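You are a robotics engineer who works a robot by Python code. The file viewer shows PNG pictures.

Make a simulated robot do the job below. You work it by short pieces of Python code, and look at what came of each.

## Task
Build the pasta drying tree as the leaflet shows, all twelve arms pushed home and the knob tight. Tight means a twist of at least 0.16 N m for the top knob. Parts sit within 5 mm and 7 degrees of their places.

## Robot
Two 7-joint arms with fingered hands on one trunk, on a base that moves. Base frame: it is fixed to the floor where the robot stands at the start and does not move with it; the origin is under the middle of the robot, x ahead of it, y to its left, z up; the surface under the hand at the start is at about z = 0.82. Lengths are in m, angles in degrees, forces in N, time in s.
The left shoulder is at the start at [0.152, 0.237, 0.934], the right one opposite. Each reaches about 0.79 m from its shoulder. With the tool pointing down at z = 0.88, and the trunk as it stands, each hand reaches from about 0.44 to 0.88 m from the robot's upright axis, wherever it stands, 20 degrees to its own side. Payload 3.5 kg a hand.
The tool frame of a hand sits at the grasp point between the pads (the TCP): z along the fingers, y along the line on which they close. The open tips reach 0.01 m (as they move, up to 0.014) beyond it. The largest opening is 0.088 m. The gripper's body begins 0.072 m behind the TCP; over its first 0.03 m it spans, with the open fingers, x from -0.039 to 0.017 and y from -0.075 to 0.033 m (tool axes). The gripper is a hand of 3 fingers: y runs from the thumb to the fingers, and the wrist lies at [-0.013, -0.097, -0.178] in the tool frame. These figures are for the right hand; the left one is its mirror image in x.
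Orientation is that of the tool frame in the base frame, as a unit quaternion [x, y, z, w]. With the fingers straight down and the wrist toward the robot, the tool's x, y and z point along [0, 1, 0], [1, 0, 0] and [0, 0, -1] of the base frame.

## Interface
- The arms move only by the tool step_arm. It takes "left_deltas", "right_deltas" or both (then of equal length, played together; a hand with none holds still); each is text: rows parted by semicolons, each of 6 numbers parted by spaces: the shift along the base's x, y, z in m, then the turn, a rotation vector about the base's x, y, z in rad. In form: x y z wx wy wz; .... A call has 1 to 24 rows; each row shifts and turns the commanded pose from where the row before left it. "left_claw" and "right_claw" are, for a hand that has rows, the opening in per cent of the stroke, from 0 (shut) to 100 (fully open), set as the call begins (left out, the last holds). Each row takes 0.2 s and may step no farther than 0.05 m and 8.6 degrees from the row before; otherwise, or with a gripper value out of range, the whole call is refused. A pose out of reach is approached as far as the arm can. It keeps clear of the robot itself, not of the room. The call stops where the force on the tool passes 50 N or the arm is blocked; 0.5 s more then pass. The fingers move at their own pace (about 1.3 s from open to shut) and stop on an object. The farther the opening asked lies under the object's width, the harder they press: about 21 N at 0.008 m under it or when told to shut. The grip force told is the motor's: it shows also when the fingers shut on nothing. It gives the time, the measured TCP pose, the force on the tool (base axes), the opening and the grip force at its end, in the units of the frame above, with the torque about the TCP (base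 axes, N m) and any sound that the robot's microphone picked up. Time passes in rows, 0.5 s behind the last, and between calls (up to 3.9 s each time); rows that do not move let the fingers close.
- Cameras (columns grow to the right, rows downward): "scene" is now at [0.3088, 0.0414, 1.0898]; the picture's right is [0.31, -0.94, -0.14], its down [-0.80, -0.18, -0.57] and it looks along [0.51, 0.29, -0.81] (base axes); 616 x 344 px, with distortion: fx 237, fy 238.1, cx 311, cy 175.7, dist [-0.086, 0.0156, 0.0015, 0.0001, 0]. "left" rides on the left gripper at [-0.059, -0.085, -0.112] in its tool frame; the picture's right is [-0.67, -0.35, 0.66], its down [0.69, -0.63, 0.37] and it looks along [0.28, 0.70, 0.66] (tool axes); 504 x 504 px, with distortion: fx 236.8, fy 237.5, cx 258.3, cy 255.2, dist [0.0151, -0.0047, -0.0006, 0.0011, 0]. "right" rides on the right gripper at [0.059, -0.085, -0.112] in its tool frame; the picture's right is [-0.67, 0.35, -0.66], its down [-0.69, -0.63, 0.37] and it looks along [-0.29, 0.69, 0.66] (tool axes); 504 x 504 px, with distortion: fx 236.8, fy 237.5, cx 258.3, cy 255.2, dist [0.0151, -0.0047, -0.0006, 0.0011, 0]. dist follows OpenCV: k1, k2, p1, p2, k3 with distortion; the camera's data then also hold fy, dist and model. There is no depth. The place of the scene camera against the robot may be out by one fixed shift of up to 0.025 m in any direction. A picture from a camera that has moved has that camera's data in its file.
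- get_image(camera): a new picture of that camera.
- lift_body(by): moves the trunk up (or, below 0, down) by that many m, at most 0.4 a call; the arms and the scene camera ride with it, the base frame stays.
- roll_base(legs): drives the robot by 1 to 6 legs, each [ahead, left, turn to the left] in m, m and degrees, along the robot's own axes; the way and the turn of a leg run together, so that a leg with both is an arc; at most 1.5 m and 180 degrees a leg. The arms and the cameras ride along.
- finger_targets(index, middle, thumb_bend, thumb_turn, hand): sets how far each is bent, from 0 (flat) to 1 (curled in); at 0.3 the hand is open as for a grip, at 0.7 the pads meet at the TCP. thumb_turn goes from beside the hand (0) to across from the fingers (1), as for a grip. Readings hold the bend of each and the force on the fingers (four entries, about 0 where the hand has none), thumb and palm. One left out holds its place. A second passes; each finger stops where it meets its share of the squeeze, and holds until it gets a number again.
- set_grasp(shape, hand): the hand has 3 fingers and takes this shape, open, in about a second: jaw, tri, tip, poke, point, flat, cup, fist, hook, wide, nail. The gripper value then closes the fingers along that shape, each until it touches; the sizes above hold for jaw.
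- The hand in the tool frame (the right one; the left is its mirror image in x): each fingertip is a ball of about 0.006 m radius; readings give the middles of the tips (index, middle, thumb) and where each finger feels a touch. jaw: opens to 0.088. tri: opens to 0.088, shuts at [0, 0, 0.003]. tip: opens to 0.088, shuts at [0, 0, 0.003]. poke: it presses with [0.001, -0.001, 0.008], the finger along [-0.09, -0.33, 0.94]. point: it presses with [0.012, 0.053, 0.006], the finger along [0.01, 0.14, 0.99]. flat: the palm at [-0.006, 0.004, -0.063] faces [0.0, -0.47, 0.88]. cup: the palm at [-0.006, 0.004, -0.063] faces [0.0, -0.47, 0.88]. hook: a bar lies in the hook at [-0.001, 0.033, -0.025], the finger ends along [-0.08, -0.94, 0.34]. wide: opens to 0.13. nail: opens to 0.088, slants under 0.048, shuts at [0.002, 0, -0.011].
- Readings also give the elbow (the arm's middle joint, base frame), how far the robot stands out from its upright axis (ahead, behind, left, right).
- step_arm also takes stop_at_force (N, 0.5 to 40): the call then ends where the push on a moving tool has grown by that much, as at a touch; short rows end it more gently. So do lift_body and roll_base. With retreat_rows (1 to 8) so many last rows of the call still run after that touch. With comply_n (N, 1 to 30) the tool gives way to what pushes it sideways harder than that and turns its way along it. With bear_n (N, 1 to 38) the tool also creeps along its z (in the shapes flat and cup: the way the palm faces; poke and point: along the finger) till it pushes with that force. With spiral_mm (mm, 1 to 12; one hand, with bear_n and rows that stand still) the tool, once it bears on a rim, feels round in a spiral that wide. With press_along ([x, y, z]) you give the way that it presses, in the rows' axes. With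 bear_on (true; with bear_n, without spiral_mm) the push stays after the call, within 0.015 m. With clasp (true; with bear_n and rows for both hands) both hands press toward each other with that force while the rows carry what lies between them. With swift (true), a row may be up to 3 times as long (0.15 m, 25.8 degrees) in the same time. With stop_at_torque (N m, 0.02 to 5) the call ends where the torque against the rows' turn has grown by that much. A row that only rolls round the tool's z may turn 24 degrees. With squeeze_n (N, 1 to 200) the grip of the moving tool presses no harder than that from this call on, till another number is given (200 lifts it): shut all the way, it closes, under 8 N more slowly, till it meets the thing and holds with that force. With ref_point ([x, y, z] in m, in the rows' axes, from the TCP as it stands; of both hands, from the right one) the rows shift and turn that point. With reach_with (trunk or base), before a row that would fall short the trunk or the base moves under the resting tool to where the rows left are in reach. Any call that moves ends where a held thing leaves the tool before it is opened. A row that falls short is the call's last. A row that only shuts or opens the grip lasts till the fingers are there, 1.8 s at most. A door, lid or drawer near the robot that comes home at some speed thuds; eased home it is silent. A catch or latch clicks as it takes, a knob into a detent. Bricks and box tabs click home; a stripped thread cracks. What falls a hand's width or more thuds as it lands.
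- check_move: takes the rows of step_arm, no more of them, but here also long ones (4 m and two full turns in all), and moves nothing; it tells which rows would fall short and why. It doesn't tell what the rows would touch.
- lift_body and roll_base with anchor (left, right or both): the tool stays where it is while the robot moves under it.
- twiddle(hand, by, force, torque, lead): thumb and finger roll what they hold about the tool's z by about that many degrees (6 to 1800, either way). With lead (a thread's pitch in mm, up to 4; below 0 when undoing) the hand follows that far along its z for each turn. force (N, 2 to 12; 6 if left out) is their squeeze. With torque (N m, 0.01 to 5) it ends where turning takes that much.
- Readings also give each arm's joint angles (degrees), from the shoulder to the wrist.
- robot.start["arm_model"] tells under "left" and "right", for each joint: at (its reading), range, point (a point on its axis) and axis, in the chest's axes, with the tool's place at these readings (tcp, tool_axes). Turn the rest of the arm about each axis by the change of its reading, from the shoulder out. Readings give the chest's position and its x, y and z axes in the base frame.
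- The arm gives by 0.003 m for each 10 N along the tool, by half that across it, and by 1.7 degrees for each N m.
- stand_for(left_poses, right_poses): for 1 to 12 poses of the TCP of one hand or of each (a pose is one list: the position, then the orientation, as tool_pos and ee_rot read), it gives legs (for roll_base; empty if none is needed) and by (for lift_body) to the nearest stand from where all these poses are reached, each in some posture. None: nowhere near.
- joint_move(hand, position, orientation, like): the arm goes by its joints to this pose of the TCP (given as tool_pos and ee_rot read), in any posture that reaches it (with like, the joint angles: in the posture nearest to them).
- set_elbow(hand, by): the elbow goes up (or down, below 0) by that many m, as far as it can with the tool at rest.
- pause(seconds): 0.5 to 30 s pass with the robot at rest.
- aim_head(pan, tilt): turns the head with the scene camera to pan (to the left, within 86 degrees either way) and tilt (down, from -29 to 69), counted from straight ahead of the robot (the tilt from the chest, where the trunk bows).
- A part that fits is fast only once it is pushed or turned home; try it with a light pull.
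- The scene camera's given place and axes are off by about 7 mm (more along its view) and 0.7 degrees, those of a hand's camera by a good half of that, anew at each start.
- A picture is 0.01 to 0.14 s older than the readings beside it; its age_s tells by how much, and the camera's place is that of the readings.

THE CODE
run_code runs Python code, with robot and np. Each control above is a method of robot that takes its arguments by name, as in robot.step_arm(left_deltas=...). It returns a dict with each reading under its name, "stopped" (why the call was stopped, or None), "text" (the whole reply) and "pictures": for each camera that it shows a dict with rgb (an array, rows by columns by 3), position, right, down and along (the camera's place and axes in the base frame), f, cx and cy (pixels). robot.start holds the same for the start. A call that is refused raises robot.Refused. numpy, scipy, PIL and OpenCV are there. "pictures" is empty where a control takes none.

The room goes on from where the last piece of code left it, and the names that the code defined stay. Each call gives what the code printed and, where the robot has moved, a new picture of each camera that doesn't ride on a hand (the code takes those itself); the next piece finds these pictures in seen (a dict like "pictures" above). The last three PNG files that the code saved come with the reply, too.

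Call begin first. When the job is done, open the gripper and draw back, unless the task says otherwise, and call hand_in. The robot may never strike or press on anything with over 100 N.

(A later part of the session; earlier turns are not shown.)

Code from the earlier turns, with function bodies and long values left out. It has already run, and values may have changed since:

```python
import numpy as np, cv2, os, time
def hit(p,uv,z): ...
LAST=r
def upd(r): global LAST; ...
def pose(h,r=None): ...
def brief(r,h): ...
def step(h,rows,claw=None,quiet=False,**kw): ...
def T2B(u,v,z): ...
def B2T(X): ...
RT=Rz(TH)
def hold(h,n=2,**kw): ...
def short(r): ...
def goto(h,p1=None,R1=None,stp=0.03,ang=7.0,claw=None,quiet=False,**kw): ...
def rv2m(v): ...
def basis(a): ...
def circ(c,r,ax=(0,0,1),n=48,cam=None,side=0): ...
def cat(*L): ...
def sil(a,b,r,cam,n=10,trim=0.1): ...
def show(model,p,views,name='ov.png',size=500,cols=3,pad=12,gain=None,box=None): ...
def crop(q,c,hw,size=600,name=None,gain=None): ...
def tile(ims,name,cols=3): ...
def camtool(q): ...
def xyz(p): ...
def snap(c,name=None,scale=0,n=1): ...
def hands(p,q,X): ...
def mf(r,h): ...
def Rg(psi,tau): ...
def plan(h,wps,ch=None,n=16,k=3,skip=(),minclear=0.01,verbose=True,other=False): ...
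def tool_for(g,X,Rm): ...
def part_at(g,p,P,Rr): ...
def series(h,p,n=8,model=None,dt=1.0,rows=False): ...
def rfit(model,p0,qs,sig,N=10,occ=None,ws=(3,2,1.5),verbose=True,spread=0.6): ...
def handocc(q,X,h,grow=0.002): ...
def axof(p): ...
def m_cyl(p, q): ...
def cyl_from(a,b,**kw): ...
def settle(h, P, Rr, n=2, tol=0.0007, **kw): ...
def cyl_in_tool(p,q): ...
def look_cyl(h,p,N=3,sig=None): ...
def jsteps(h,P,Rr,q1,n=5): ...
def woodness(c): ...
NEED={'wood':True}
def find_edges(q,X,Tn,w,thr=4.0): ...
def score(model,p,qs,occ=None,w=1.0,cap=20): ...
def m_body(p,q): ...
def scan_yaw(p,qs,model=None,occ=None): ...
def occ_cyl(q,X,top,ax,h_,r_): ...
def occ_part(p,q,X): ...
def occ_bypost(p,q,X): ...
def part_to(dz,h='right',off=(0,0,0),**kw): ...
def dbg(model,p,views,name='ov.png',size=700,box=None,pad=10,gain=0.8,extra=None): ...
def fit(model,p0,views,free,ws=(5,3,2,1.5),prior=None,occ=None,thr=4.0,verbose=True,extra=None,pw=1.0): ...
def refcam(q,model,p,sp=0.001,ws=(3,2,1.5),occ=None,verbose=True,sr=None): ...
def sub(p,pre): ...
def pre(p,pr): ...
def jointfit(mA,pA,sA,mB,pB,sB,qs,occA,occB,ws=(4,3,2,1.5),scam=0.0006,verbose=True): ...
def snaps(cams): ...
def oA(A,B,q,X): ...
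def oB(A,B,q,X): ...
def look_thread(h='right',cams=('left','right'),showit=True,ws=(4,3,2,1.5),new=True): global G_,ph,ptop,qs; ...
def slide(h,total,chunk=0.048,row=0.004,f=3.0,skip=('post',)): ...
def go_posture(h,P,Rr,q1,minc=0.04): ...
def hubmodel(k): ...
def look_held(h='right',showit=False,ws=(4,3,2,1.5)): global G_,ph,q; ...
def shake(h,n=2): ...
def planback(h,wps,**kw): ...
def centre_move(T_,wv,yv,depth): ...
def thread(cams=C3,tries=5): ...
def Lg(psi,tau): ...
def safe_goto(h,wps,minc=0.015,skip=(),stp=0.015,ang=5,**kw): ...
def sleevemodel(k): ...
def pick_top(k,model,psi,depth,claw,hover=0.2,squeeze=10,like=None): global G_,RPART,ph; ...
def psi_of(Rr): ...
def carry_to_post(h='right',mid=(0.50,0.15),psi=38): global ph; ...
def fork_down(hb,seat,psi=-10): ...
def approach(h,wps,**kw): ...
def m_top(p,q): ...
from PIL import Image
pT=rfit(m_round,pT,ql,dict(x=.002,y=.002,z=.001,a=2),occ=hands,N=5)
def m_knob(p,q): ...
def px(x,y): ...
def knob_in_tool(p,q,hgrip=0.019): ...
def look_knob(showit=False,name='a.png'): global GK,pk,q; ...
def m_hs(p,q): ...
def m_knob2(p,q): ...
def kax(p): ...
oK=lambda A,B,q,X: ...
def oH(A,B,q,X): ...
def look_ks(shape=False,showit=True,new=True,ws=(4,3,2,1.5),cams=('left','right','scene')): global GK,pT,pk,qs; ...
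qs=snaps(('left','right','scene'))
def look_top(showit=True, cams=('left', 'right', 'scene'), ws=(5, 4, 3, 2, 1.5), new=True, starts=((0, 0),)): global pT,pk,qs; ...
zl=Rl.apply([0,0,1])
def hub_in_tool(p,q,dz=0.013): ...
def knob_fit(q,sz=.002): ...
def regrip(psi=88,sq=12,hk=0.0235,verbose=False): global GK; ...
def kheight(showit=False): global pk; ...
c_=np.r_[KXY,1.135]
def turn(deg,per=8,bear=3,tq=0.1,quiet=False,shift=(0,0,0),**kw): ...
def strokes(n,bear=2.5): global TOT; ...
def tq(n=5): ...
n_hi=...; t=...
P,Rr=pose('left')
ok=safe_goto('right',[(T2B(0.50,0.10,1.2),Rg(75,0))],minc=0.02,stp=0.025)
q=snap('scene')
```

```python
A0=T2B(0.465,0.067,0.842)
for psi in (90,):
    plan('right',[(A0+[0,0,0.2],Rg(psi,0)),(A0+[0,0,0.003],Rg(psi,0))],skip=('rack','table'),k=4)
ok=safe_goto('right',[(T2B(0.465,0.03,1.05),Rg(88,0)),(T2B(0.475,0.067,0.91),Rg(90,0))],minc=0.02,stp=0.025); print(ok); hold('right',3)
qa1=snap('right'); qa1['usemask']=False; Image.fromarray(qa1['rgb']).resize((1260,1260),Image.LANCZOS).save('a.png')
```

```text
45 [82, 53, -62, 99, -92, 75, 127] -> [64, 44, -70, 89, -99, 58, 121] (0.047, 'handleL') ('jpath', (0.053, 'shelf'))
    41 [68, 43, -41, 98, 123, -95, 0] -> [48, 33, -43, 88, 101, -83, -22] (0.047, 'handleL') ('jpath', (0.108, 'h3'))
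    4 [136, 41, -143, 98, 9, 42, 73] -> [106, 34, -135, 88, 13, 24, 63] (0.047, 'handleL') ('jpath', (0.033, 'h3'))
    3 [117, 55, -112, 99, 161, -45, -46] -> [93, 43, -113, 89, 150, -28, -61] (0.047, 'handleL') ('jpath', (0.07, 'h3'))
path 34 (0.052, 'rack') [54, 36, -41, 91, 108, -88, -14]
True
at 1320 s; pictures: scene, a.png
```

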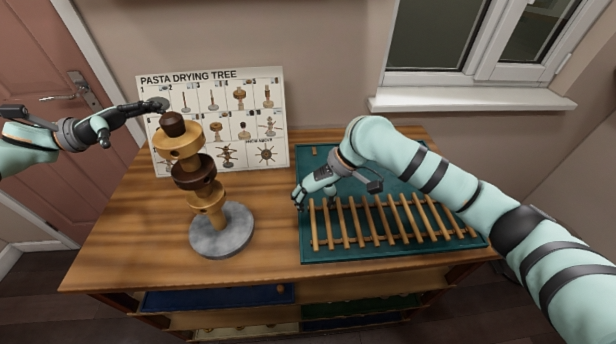

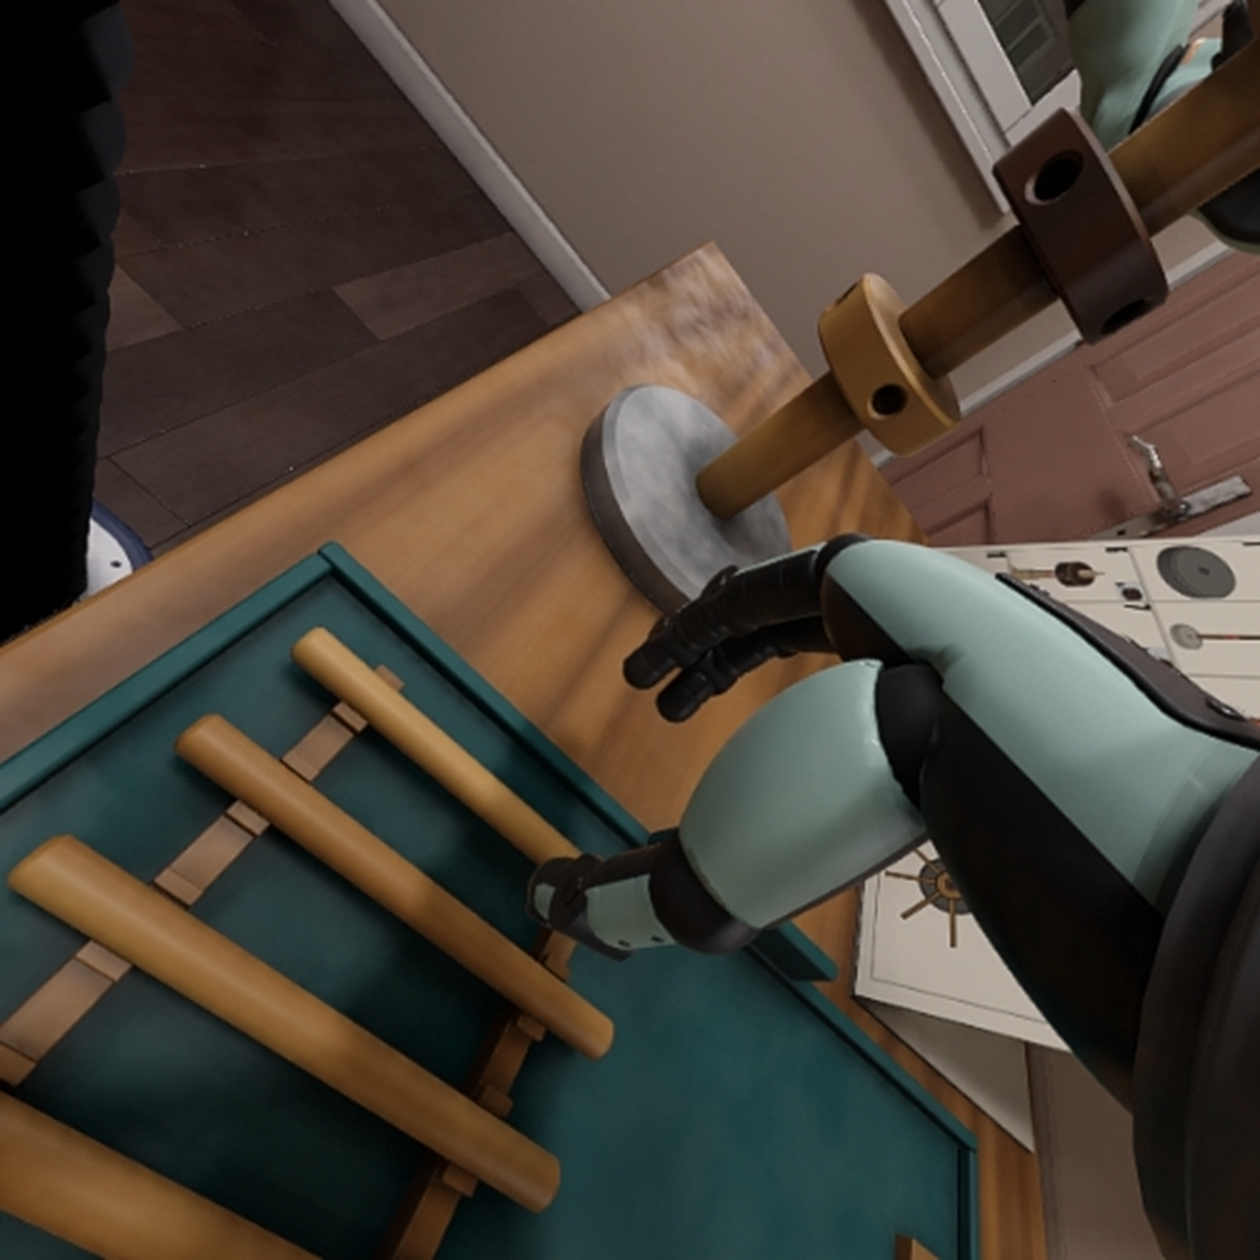

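```python
NEED['wood']=True
safe_goto('right',[(T2B(0.56,0.09,0.92),Rg(90,0))],minc=0.015,stp=0.025); hold('right',3); qa2=snap('right'); qa2['usemask']=False
safe_goto('right',[(T2B(0.50,0.10,0.96),Rg(60,0))],minc=0.015,stp=0.025); hold('right',3); qa3=snap('right'); qa3['usemask']=False
qsc=snap('scene'); qsc['usemask']=False
for uv in ((312,645),(197,735),(40,865)): print(B2T(hit(qa1,np.array(uv)/2.5,0.842)).round(4))
for uv in ((604,1042),(550,1192)): print(B2T(hit(qa1,np.array(uv)/2.5,0.842)).round(4))
tile([cv2.resize(q['rgb'],(900,900),interpolation=cv2.INTER_CUBIC) for q in (qa2,qa3)],'a.png',2)
```

```text
path 42 (0.051, 'handleL') [67, 25, -41, 62, 112, -90, -27]
path 31 (0.058, 'handleL') [62, 38, -48, 99, 89, -80, 26]
[0.3986 0.0712 0.842 ]
[0.3973 0.0344 0.842 ]
[ 0.3971 -0.0019  0.842 ]
[0.5462 0.0327 0.842 ]
[ 0.5464 -0.0043  0.842 ]
at 1324 s; pictures: scene, a.png
```

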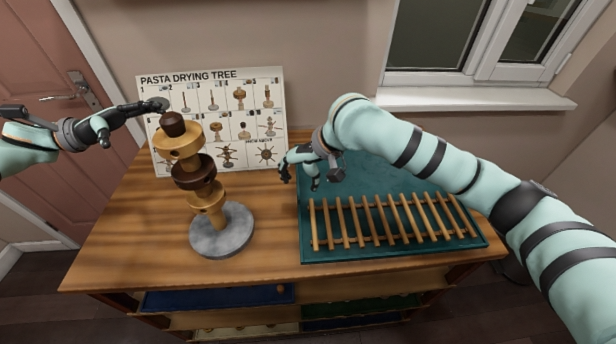

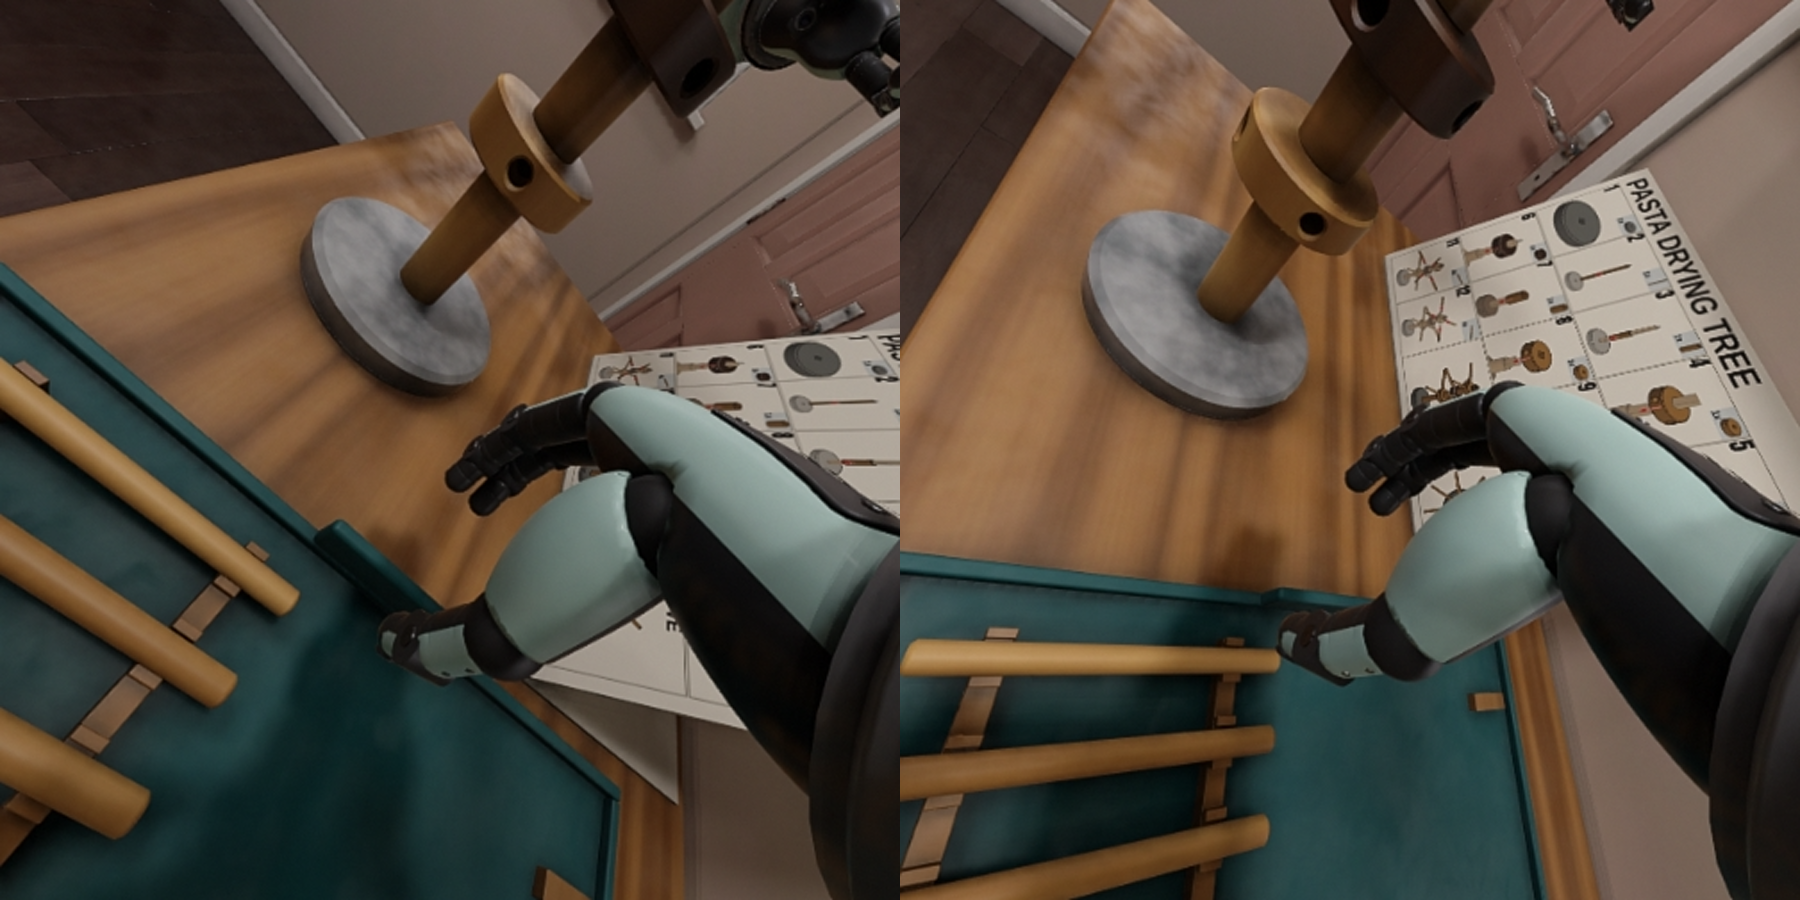

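```python
ARMS={}
for k in range(3):
    v=0.070-0.0367*k; p=cyl_from(T2B(0.547,v-0.001,0.842),T2B(0.397,v+0.001,0.842),L=0.15,r=0.006,ch=0.001)
    p=rfit(m_cyl,p,[qa1,qa2,qa3,qsc],dict(x=.002,y=.002,z=.002,az=1,el=0.5,L=.003,r=.0005),occ=hands,N=8); ARMS[k]=p; print('   T',B2T(xyz(p)).round(4))
show(m_cyl,ARMS[1],[qa1,qa2,qa3,qsc],'a.png',cols=2,size=800)
```

```text
{'x': 0.4235, 'y': 0.2166, 'z': 0.843, 'az': 17.9935, 'el': -0.2784, 'L': 0.1507, 'r': 0.0059}
   n,inl [(37, 34), (44, 41), (51, 38), (60, 50)] med [0.15, 0.17, 0.19, 0.24]
   T [0.4706 0.0694 0.843 ]
{'x': 0.4355, 'y': 0.1827, 'z': 0.8433, 'az': 17.9019, 'el': -0.2124, 'L': 0.1445, 'r': 0.0059}
   n,inl [(52, 45), (24, 20), (48, 47), (61, 60)] med [0.12, 0.32, 0.16, 0.16]
   T [0.4711 0.0334 0.8433]
{'x': 0.4466, 'y': 0.1486, 'z': 0.8436, 'az': 17.8553, 'el': -0.0857, 'L': 0.1444, 'r': 0.0059}
   n,inl [(54, 52), (11, 1), (39, 35), (62, 59)] med [0.12, 1.16, 0.12, 0.14]
   T [ 0.4707 -0.0024  0.8436]
at 1324 s; pictures: a.png
```

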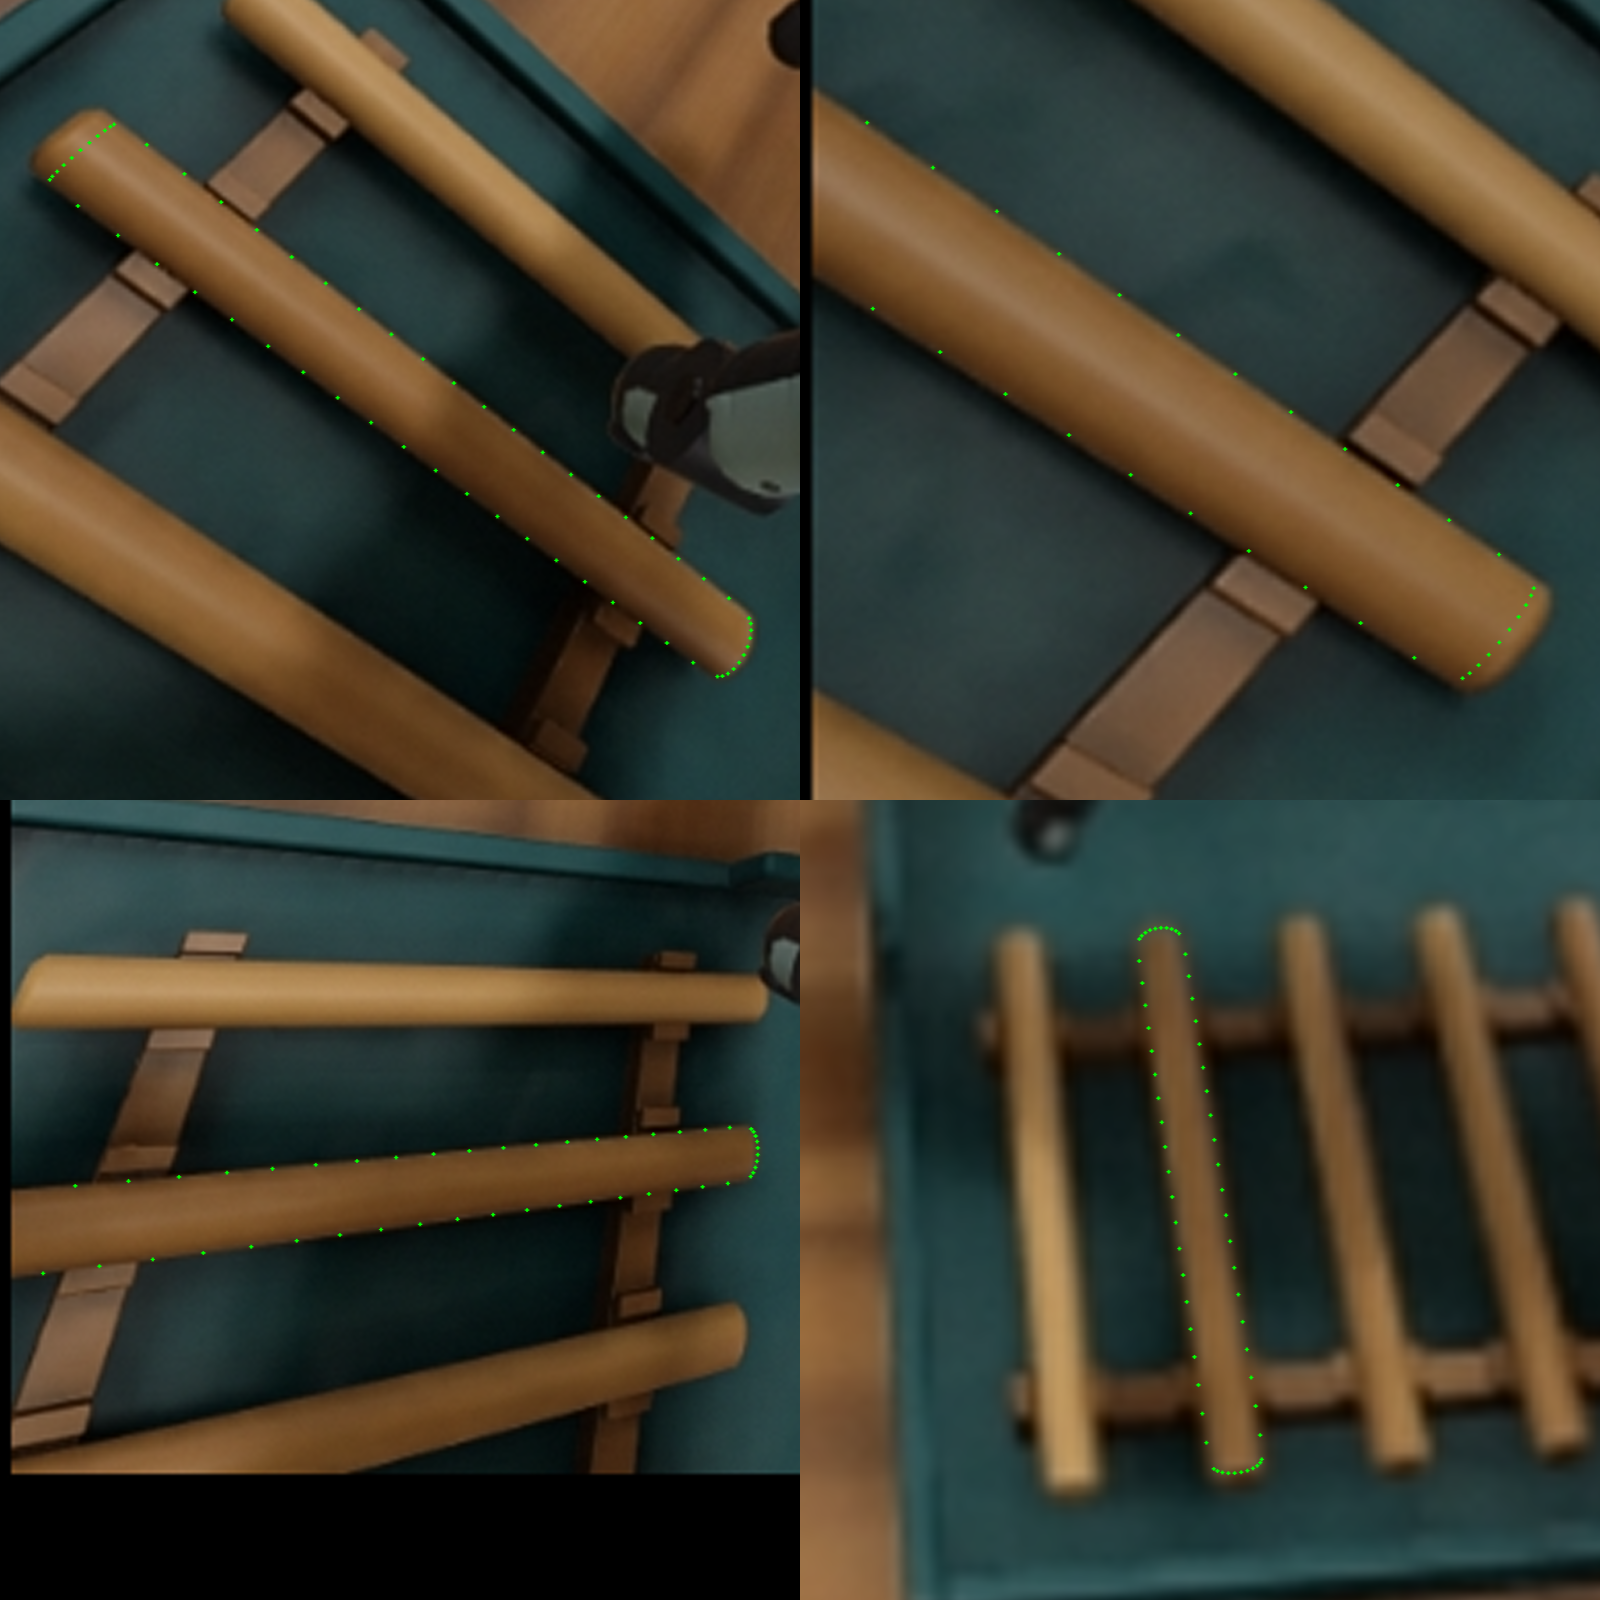

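```python
HZ=[0.959,1.035,1.111]
def lathe(b,a,prof,cam,n=24,ns=6,inner=()):
    cam=np.array(cam); e1,e2,a=basis(a); th=np.linspace(0,2*np.pi,n,endpoint=False); rad=np.cos(th)[:,None]*e1+np.sin(th)[:,None]*e2; T=np.cross(a,rad); m=len(prof); out=[]
    N=[np.tile(-a,(n,1))]
    for i in range(m-1):
        dr=prof[i+1][0]-prof[i][0]; dh=prof[i+1][1]-prof[i][1]; N.append((rad*dh-a*dr)/np.hypot(dr,dh))
    N.append(np.tile(a,(n,1)))
    for i,(r_,h_) in enumerate(prof):
        X=b+a*h_+r_*rad; d=cam-X; d/=np.linalg.norm(d,axis=1,keepdims=True); f0=np.sum(N[i]*d,1); f1=np.sum(N[i+1]*d,1); v=f0*f1<0
        if i in inner: v|=(f0>0.2)&(f1>0.2)
        out.append((X,T,v))
    for i in range(m-1):
        (ra,ha),(rb,hb)=prof[i],prof[i+1]
        if hb-ha>0.005 and abs(ra-rb)<1e-6: out.append(sil(b+a*ha,b+a*hb,ra,cam,ns,0.06))
    return cat(*out)
def tree_frame(p): return rv2m(np.radians([p['rx'],p['ry'],0]))
def tree_pt(p,z): return np.array([p['x'],p['y'],1.0+p['z']])+tree_frame(p)[:,2]*(z-1.0)
def hole_dir(p,i,k): a=np.radians(p['a%d'%i]+90*k); return tree_frame(p)@np.array([np.cos(a),np.sin(a),0])
FILLED={}   # (hub,k) -> outer tip radius
def m_tree(p,q):
    cam=np.array(q['position']); ax=tree_frame(p)[:,2]; out=[]; ch=p['ch']; r_=p['r']
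    for i,z in enumerate(HZ):
        c=tree_pt(p,z); out.append(lathe(c-ax*0.013,ax,[(r_-ch,0),(r_,ch),(r_,0.026-ch),(r_-ch,0.026)],cam,32,5))
        for k in range(4):
            d=hole_dir(p,i,k); m=c+d*p['dh']; w=cam-m; w/=np.linalg.norm(w); X,T,v=circ(m,p['rh'],d,14)
            rad=(X-m)/p['rh']; v=((rad*-0.75+d*0.66)@w>0.1)&(w@d>0.55)&((i,k) not in FILLED)
            out.append((X,T,v))
    for z0,z1,n in ((0.848,0.946,14),(0.972,1.022,8),(1.048,1.098,8)): out.append(sil(tree_pt(p,z0),tree_pt(p,z1),p['rs'],cam,n,0.05))
    return cat(*out)
def occ_tree(p,q,X,own=True):
    o=np.array(q['position']); M=tree_frame(p); c=tree_pt(p,1.0); O=(o-c)@M; D=(X-c)@M-O; occ=np.zeros(len(X),bool); Ln=np.linalg.norm(D,axis=1)
    g=-0.0012 if own else 0.001
    for r_,z0,z1 in [(0.04+g,z-0.013-g,z+0.013+g) for z in HZ]+[(0.017+g,0.846,1.157)]:
        A=np.sum(D[:,:2]**2,1); B=D[:,:2]@O[:2]; C=O[:2]@O[:2]-r_*r_; disc=B*B-A*C; s=np.sqrt(np.maximum(disc,0)); t0=(-B-s)/A; t1=(-B+s)/A
        dz=np.where(np.abs(D[:,2])<1e-9,1e-9,D[:,2]); ta=(z0-1-O[2])/dz; tb=(z1-1-O[2])/dz
        lo=np.maximum(np.maximum(t0,np.minimum(ta,tb)),0); hi=np.minimum(np.minimum(t1,np.maximum(ta,tb)),1-0.004/Ln)
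        occ|=(disc>0)&(hi>lo)
    return occ
def occ_rod(q,X,a,b,r_):
    o=np.array(q['position']); D=X-o; E=b-a; w=o-a; A=np.sum(D*D,1); B=D@E; C=E@E; d=D@w; e=E@w; den=np.maximum(A*C-B*B,1e-12)
    t=np.clip((A*e-B*d)/den,0,1); s=np.clip((B*t-d)/A,0,1); t=np.clip((B*s+e)/C,0,1)
    return np.linalg.norm(w+s[:,None]*D-t[:,None]*E,axis=1)<r_
def occ_arms(p,q,X,skip=None):
    o=np.zeros(len(X),bool)
    for (i,k),rt in FILLED.items():
        if (i,k)==skip: continue
        c=tree_pt(p,HZ[i]); d=hole_dir(p,i,k); o|=occ_rod(q,X,c+d*0.04,c+d*rt,0.008)
    return o
oT=lambda p,q,X: hands(p,q,X)|occ_tree(p,q,X)|occ_arms(p,q,X)
NEED['wood']=False
tr=dict(x=0.3597,y=0.4368,z=0.,rx=0.,ry=0.,a0=21.5,a1=66.5,a2=21.5,r=0.04,ch=0.0018,rh=0.0061,dh=0.038,rs=0.017)
sig=dict(x=.002,y=.002,z=.001,rx=.5,ry=.5,a0=2,a1=2,a2=2,r=.0003,ch=.0005,rh=.0005,dh=.001,rs=.0003)
import time; t0=time.time()
tr=rfit(m_tree,tr,[qa1,qa2,qa3,qsc]+qs,sig,N=4,occ=oT); print(time.time()-t0)
dbg(m_tree,tr,[qa1,qa2,qa3,qsc]+qs[:2],size=650)
```

```text
{'x': 0.3595, 'y': 0.4374, 'z': -0.0003, 'rx': 0.288, 'ry': -0.0396, 'a0': 21.9237, 'a1': 66.3285, 'a2': 25.2203, 'r': 0.0396, 'ch': 0.0021, 'rh': 0.0062, 'dh': 0.0375, 'rs': 0.0166}
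   n,inl [(156, 130), (110, 45), (111, 53), (165, 137), (107, 58), (86, 78), (155, 129)] med [0.18, 0.64, 0.63, 0.18, 0.55, 0.21, 0.24]
8.58031439781189
at 1324 s; pictures: ov.png
```

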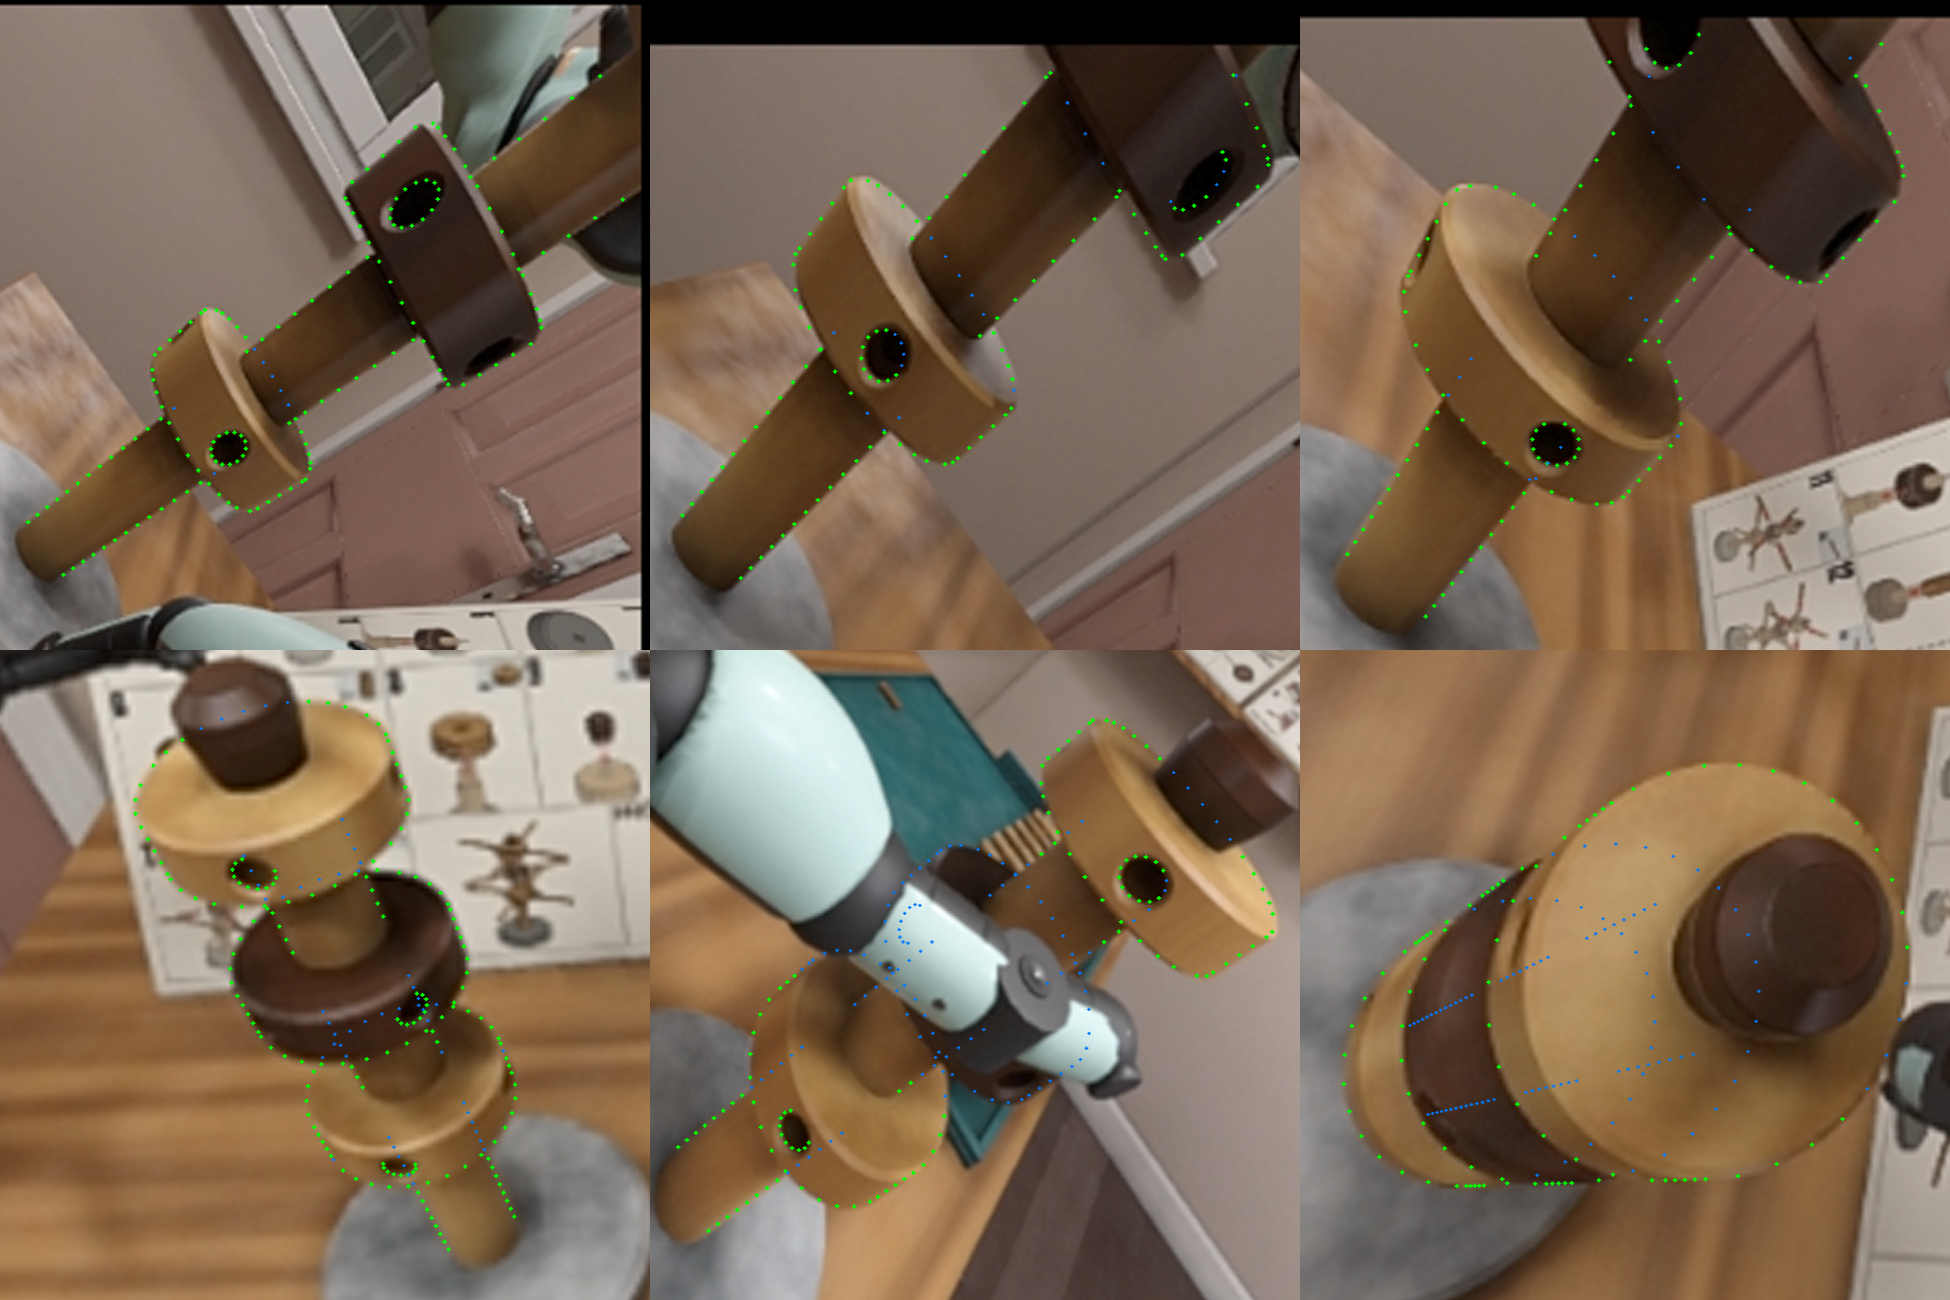

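```python
def m_rod(p,q):
    ax=axof(p); r_=p['r']; ch=p['ch']; L=p['L']
    return lathe(xyz(p)-ax*L/2,ax,[(r_-ch,0),(r_,ch),(r_,L-ch),(r_-ch,L)],q['position'],20,24)
NEED['wood']=True
p=dict(ARMS[0],ch=0.0015); p=fit(m_rod,p,[qa1,qa2,qa3],['x','y','z','az','el','L','r','ch'],ws=(2,1.5),occ=hands,prior=dict(z=(0.843,.001),ch=(.0015,.001),el=(0,.3)))
for k in (1,2):
    pp=dict(ARMS[k],ch=0.0015,L=0.15); pp=fit(m_rod,pp,[qa1],['x','y','az','L','r','ch'],ws=(3,2,1.5),occ=hands,prior=dict(ch=(.0015,.001)))
show(m_rod,pp,[qa1],'a.png',size=900)
ROD=dict(L=0.15,r=0.006,ch=0.0015)
for k in range(12):
    c=T2B(0.4706-0.0004*k,0.0694-0.036*k,0.843); p=dict(ROD,x=c[0],y=c[1],z=c[2],az=18.0,el=0)
    p=fit(m_rod,p,[qsc],['x','y','az','L'],ws=(3,2,1.5),occ=hands,verbose=False); print(k,B2T(xyz(p)).round(4),round(p['az'],1),round(p['L'],4),p['_q']); p['L']=0.15; ARMS[k]=p
```

```text
{'x': 0.4236, 'y': 0.2167, 'z': 0.843, 'az': 17.9513, 'el': -0.0311, 'L': 0.1505, 'r': 0.0059, 'ch': 0.0017}
   n,inl [(43, 43), (50, 48), (58, 44)] med [0.13, 0.08, 0.18]
{'x': 0.4342, 'y': 0.1823, 'az': 17.972, 'L': 0.1492, 'r': 0.0059, 'ch': 0.0017}
   n,inl [(68, 65)] med [0.07]
{'x': 0.4451, 'y': 0.1482, 'az': 17.8794, 'L': 0.149, 'r': 0.0059, 'ch': 0.0016}
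   n,inl [(66, 64)] med [0.07]
0 [0.4724 0.0694 0.843 ] 17.6 0.1452 [(68, 66)]
1 [0.4715 0.0335 0.843 ] 18.0 0.1442 [(68, 67)]
2 [ 0.4711 -0.0028  0.843 ] 18.2 0.1443 [(68, 64)]
3 [ 0.4711 -0.0389  0.843 ] 17.9 0.1443 [(68, 64)]
4 [ 0.4698 -0.075   0.843 ] 18.0 0.1457 [(68, 59)]
5 [ 0.4688 -0.1112  0.843 ] 18.0 0.1461 [(68, 59)]
6 [ 0.4684 -0.1478  0.843 ] 17.5 0.1458 [(68, 54)]
7 [ 0.4684 -0.1834  0.843 ] 17.9 0.1457 [(68, 62)]
8 [ 0.4674 -0.2197  0.843 ] 18.0 0.146 [(68, 61)]
9 [ 0.4673 -0.2557  0.843 ] 17.7 0.1448 [(68, 60)]
10 [ 0.4666 -0.2924  0.843 ] 17.9 0.1452 [(67, 48)]
11 [ 0.463  -0.3282  0.843 ] 17.5 0.1404 [(68, 59)]
at 1324 s; pictures: a.png
```

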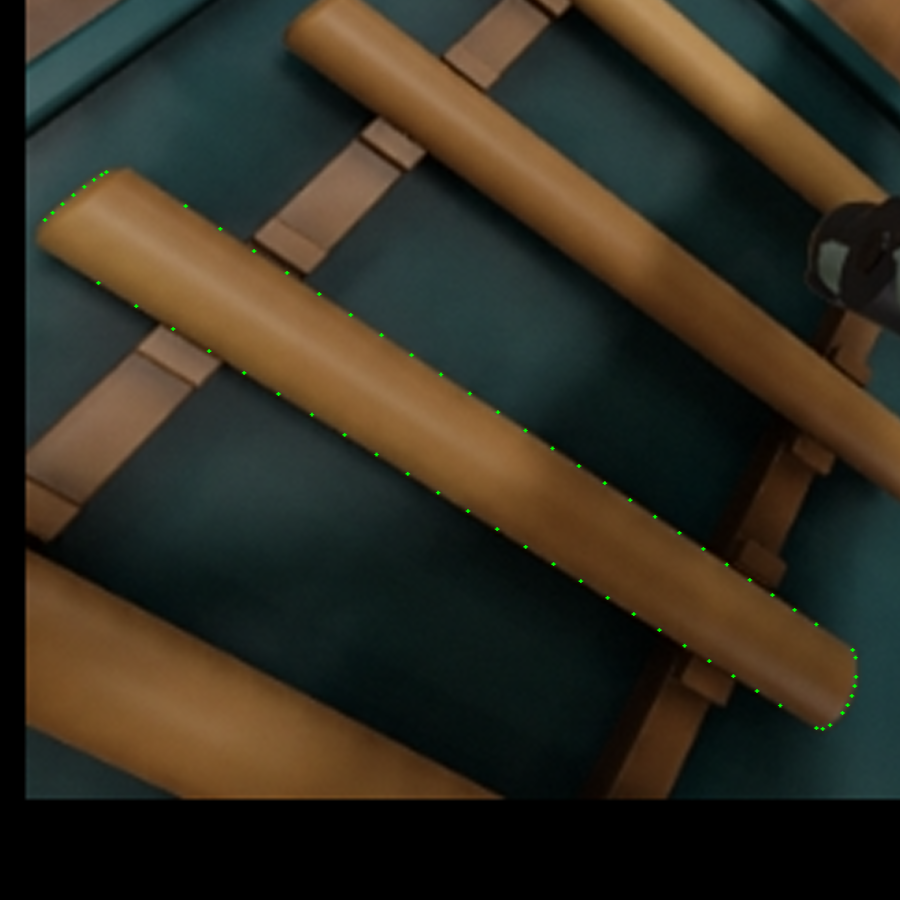

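```python
ROD.update(L=0.1500,r=0.0059,ch=0.0017)
for k in ARMS: ARMS[k].update(ROD); ARMS[k]['az']=17.95
def rod_tool(p,q):
    P,Rr=camtool(q); c=Rr.inv().apply(xyz(p)-P); a=Rr.inv().apply(axof(p))
    if a[0]<0: a=-a
    return c,a
def rod_info(p,q,pr=True):
    c,a=rod_tool(p,q); m=c-a*c[0]/a[0]; h=q['cam']
    if pr: print('  rod: centre x',round(c[0]*1000,1),'at x=0 y,z',(m[1:]*1000).round(1),'yaw,pitch',np.degrees(a[1:]).round(1),p['_q'],'tips',np.round(np.array(LAST[h+'_fingertips'])*1000,1).tolist(),LAST[h+'_finger forces'][:2],LAST[h+'_finger forces'][4])
    return c,a,m
def look_rack(h,k,showit=False):
    NEED['wood']=True; q=snap(h); q['usemask']=False; p=ARMS[k]
    p=fit(m_rod,p,[q],['x','y','z','az'],ws=(5,4,3,2,1.5),occ=hands,prior=dict(x=(p['x'],.002),y=(p['y'],.002),z=(0.843,.0006),az=(p['az'],1)),verbose=False)
    if showit: dbg(m_rod,p,[q],size=800)
    return p,q
def hover_arm(k,h='right',s=0.015,psi=None,zt=0.0022):
    global pr_,GR
    p=ARMS[k]; psi=(89.3 if h=='right' else -90.7) if psi is None else psi; Rk=Rg(psi,0); Pk=xyz(p)+RT.apply([s,0,0])+[0,0,zt]
    step(h,[np.zeros(6)]*2,claw=26,quiet=True)
    r=goto(h,Pk+[0,0,0.07],Rk,stp=0.025,quiet=True)
    if r['bad']: return False
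    r=goto(h,Pk+[0,0,0.022],Rk,stp=0.012,quiet=True,stop_at_force=3); hold(h,2)
    if r['bad']: return False
    for it in range(3):
        p,q=look_rack(h,k); c,a,m=rod_info(p,q); P,Rr=camtool(q)
        if p['_q'][0][1]<0.7*p['_q'][0][0] or p['_q'][0][0]<25: print('poor fit'); dbg(m_rod,p,[q],size=800); return False
        tips=np.array(LAST[h+'_fingertips']); ym=((tips[0,1]+tips[1,1])/2+tips[2,1])/2*0
        d=Rr.apply([0,m[1]-ym,0]); d[2]=0; dz=-(m[2]-zt); dyaw=Rr.apply([0,0,np.arctan2(a[1],a[0])])[2]
        if abs(m[1])>0.006: print('far off'); return False
        if it==0: r=step(h,[[d[0],d[1],0,0,0,dyaw]]+[[0,0,dz/5,0,0,0]]*5+[np.zeros(6)]*2,quiet=True,stop_at_force=2.5)
        elif abs(m[1])<0.0009 and abs(dz)<0.0007: break
        elif it<2: r=step(h,[[d[0],d[1],dz,0,0,dyaw]]+[np.zeros(6)]*3,quiet=True,stop_at_force=2.5)
        if r['stopped'] or short(r): brief(r,h); return False
    pr_=p; GR=rod_tool(p,q); dbg(m_rod,p,[q],size=800); return True
print(LAST['right_shape'],hover_arm(0))
```

```text
rod: centre x 14.5 at x=0 y,z [-0.7 21.7] yaw,pitch [ 0. -0.] [(39, 39)] tips [[6.6, 17.0, 3.3], [-8.9, 18.2, 3.3], [-0.2, -17.8, 2.3]] [0.0, 0.0] 0.0
  rod: centre x 15.5 at x=0 y,z [0.2 3.3] yaw,pitch [ 0.1 -0. ] [(39, 39)] tips [[6.6, 17.0, 3.3], [-8.9, 18.2, 3.3], [-0.2, -17.8, 2.3]] [0.1, 0.1] 0.0
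  rod: centre x 15.0 at x=0 y,z [-2.   0.4] yaw,pitch [ 0.1 -0. ] [(38, 38)] tips [[6.6, 17.0, 3.3], [-8.9, 18.2, 3.3], [-0.2, -17.8, 2.3]] [0.0, 0.0] 0.0
tri True
at 1333 s; pictures: scene, ov.png
```

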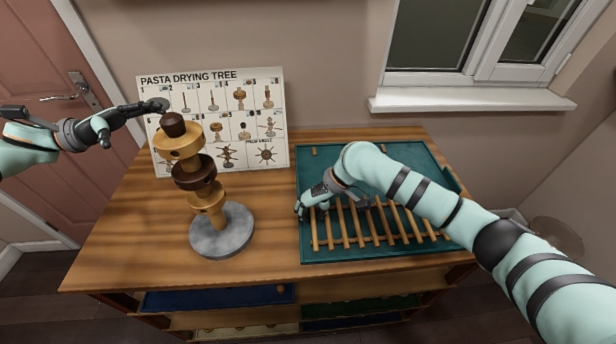

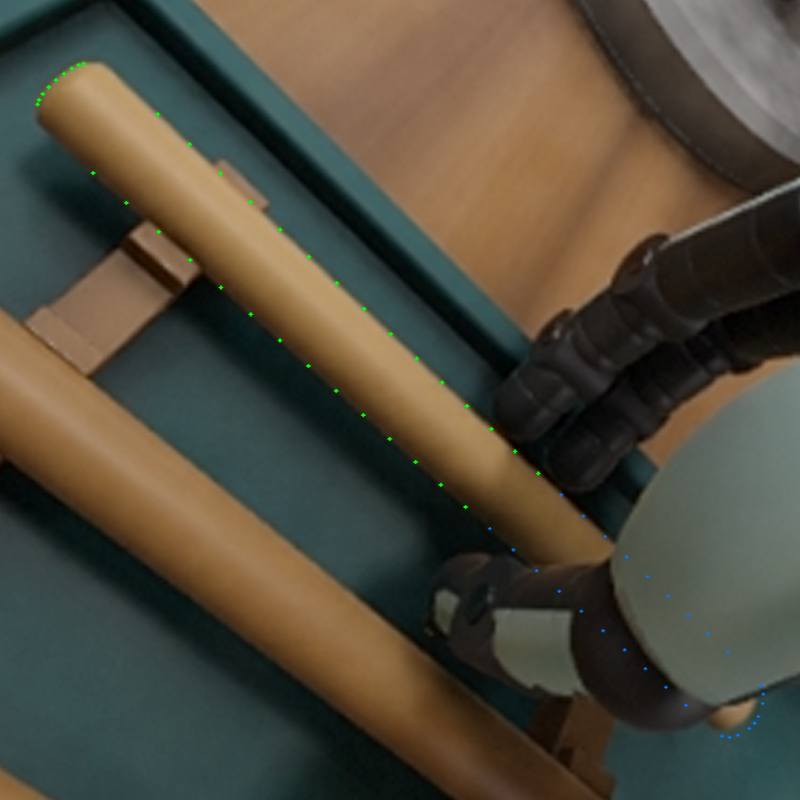

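```python
def rod_at(G,P,Rr):
    X=P+Rr.apply(G[0]); a=Rr.apply(G[1]); return dict(ROD,x=X[0],y=X[1],z=X[2],az=np.degrees(np.arctan2(a[1],a[0])),el=np.degrees(np.arcsin(a[2])))
def look_rod(h='right',showit=False,pr=True):
    global pr_,GR
    NEED['wood']=True; q=snap(h); q['usemask']=False; p0=rod_at(GR,*camtool(q)); sig=dict(x=.002,y=.002,z=.002,az=2,el=2)
    pr_=fit(m_rod,p0,[q],list(sig),ws=(5,4,3,2,1.5),occ=hands,prior={k:(p0[k],s) for k,s in sig.items()},verbose=False); c,a,m=rod_info(pr_,q,pr); GR=(c,a)
    if showit: dbg(m_rod,pr_,[q],size=800)
    return m
m=look_rod()
P,Rr=pose('right'); d=Rr.apply([0,m[1],m[2]-0.002]); print(d)
step('right',[np.r_[d,0,0,0]]+[np.zeros(6)]*3,quiet=True); m=look_rod()
r=step('right',[np.zeros(6)]*6,claw=0,squeeze_n=8); look_rod()
r=step('right',[[0,0,0.002,0,0,0]]*5+[np.zeros(6)]*2,stop_at_force=3); look_rod(showit=True)
```

```text
rod: centre x 15.2 at x=0 y,z [-1.9  0.6] yaw,pitch [0.3 0.2] [(38, 38)] tips [[6.6, 17.0, 3.3], [-8.9, 18.2, 3.3], [-0.2, -17.8, 2.3]] [0.0, 0.0] 0.0
[ 0.0006 -0.0018  0.0014]
  rod: centre x 14.8 at x=0 y,z [-0.7  0.8] yaw,pitch [0.6 0.6] [(38, 38)] tips [[6.6, 17.0, 3.3], [-8.9, 18.2, 3.3], [-0.2, -17.8, 2.3]] [0.0, 0.0] 0.0
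right pos [0.4388 0.2227 0.8463] F [-0.6, 3.5, 0.1] T [-0.04, -0.03, 0.0] open 0.0067 gf 7.7 J [50.8, 32.3, -44.6, 83.6, 102.6, -81.0, -23.6] stop None
   >> left_mean force: [0.13, 0.02, 0.09] | right_mean force: [-0.39, 1.96, -0.06] | right_touch: [[0.0082, 0.0064, 0.0038], [-0.0079, 0.0063, 0.003], [-0.0005, -0.0056, 0.0028]] | right joints allow a turn about the tool's z of: [140.0, -210.0]
  rod: centre x 15.1 at x=0 y,z [-0.1  3. ] yaw,pitch [-0.3 -0.5] [(43, 43)] tips [[8.1, 9.5, 3.6], [-8.0, 10.2, 4.1], [-0.4, -10.5, 2.3]] [5.0, 4.2] 6.2
right pos [0.4388 0.2206 0.8557] F [-0.1, 0.1, -0.5] T [0.0, 0.0, 0.02] open 0.0065 gf 8.1 J [51.5, 33.1, -44.5, 84.7, 103.4, -81.7, -22.3] stop None
   >> left_mean force: [-0.16, 0.13, 0.0] | right_mean force: [0.33, 0.01, 0.03] | right_touch: [[0.0077, 0.005, 0.0043], [-0.0077, 0.0055, 0.0029], [0.0001, -0.007, 0.003]] | right joints allow a turn about the tool's z of: [150.0, -210.0]
  rod: centre x 15.0 at x=0 y,z [-1.1  3. ] yaw,pitch [-0.4  0.1] [(40, 39)] tips [[7.7, 9.0, 4.5], [-7.8, 8.5, 4.1], [0.0, -10.8, 2.1]] [4.0, 3.4] 7.3
at 1337 s; pictures: scene, ov.png
```

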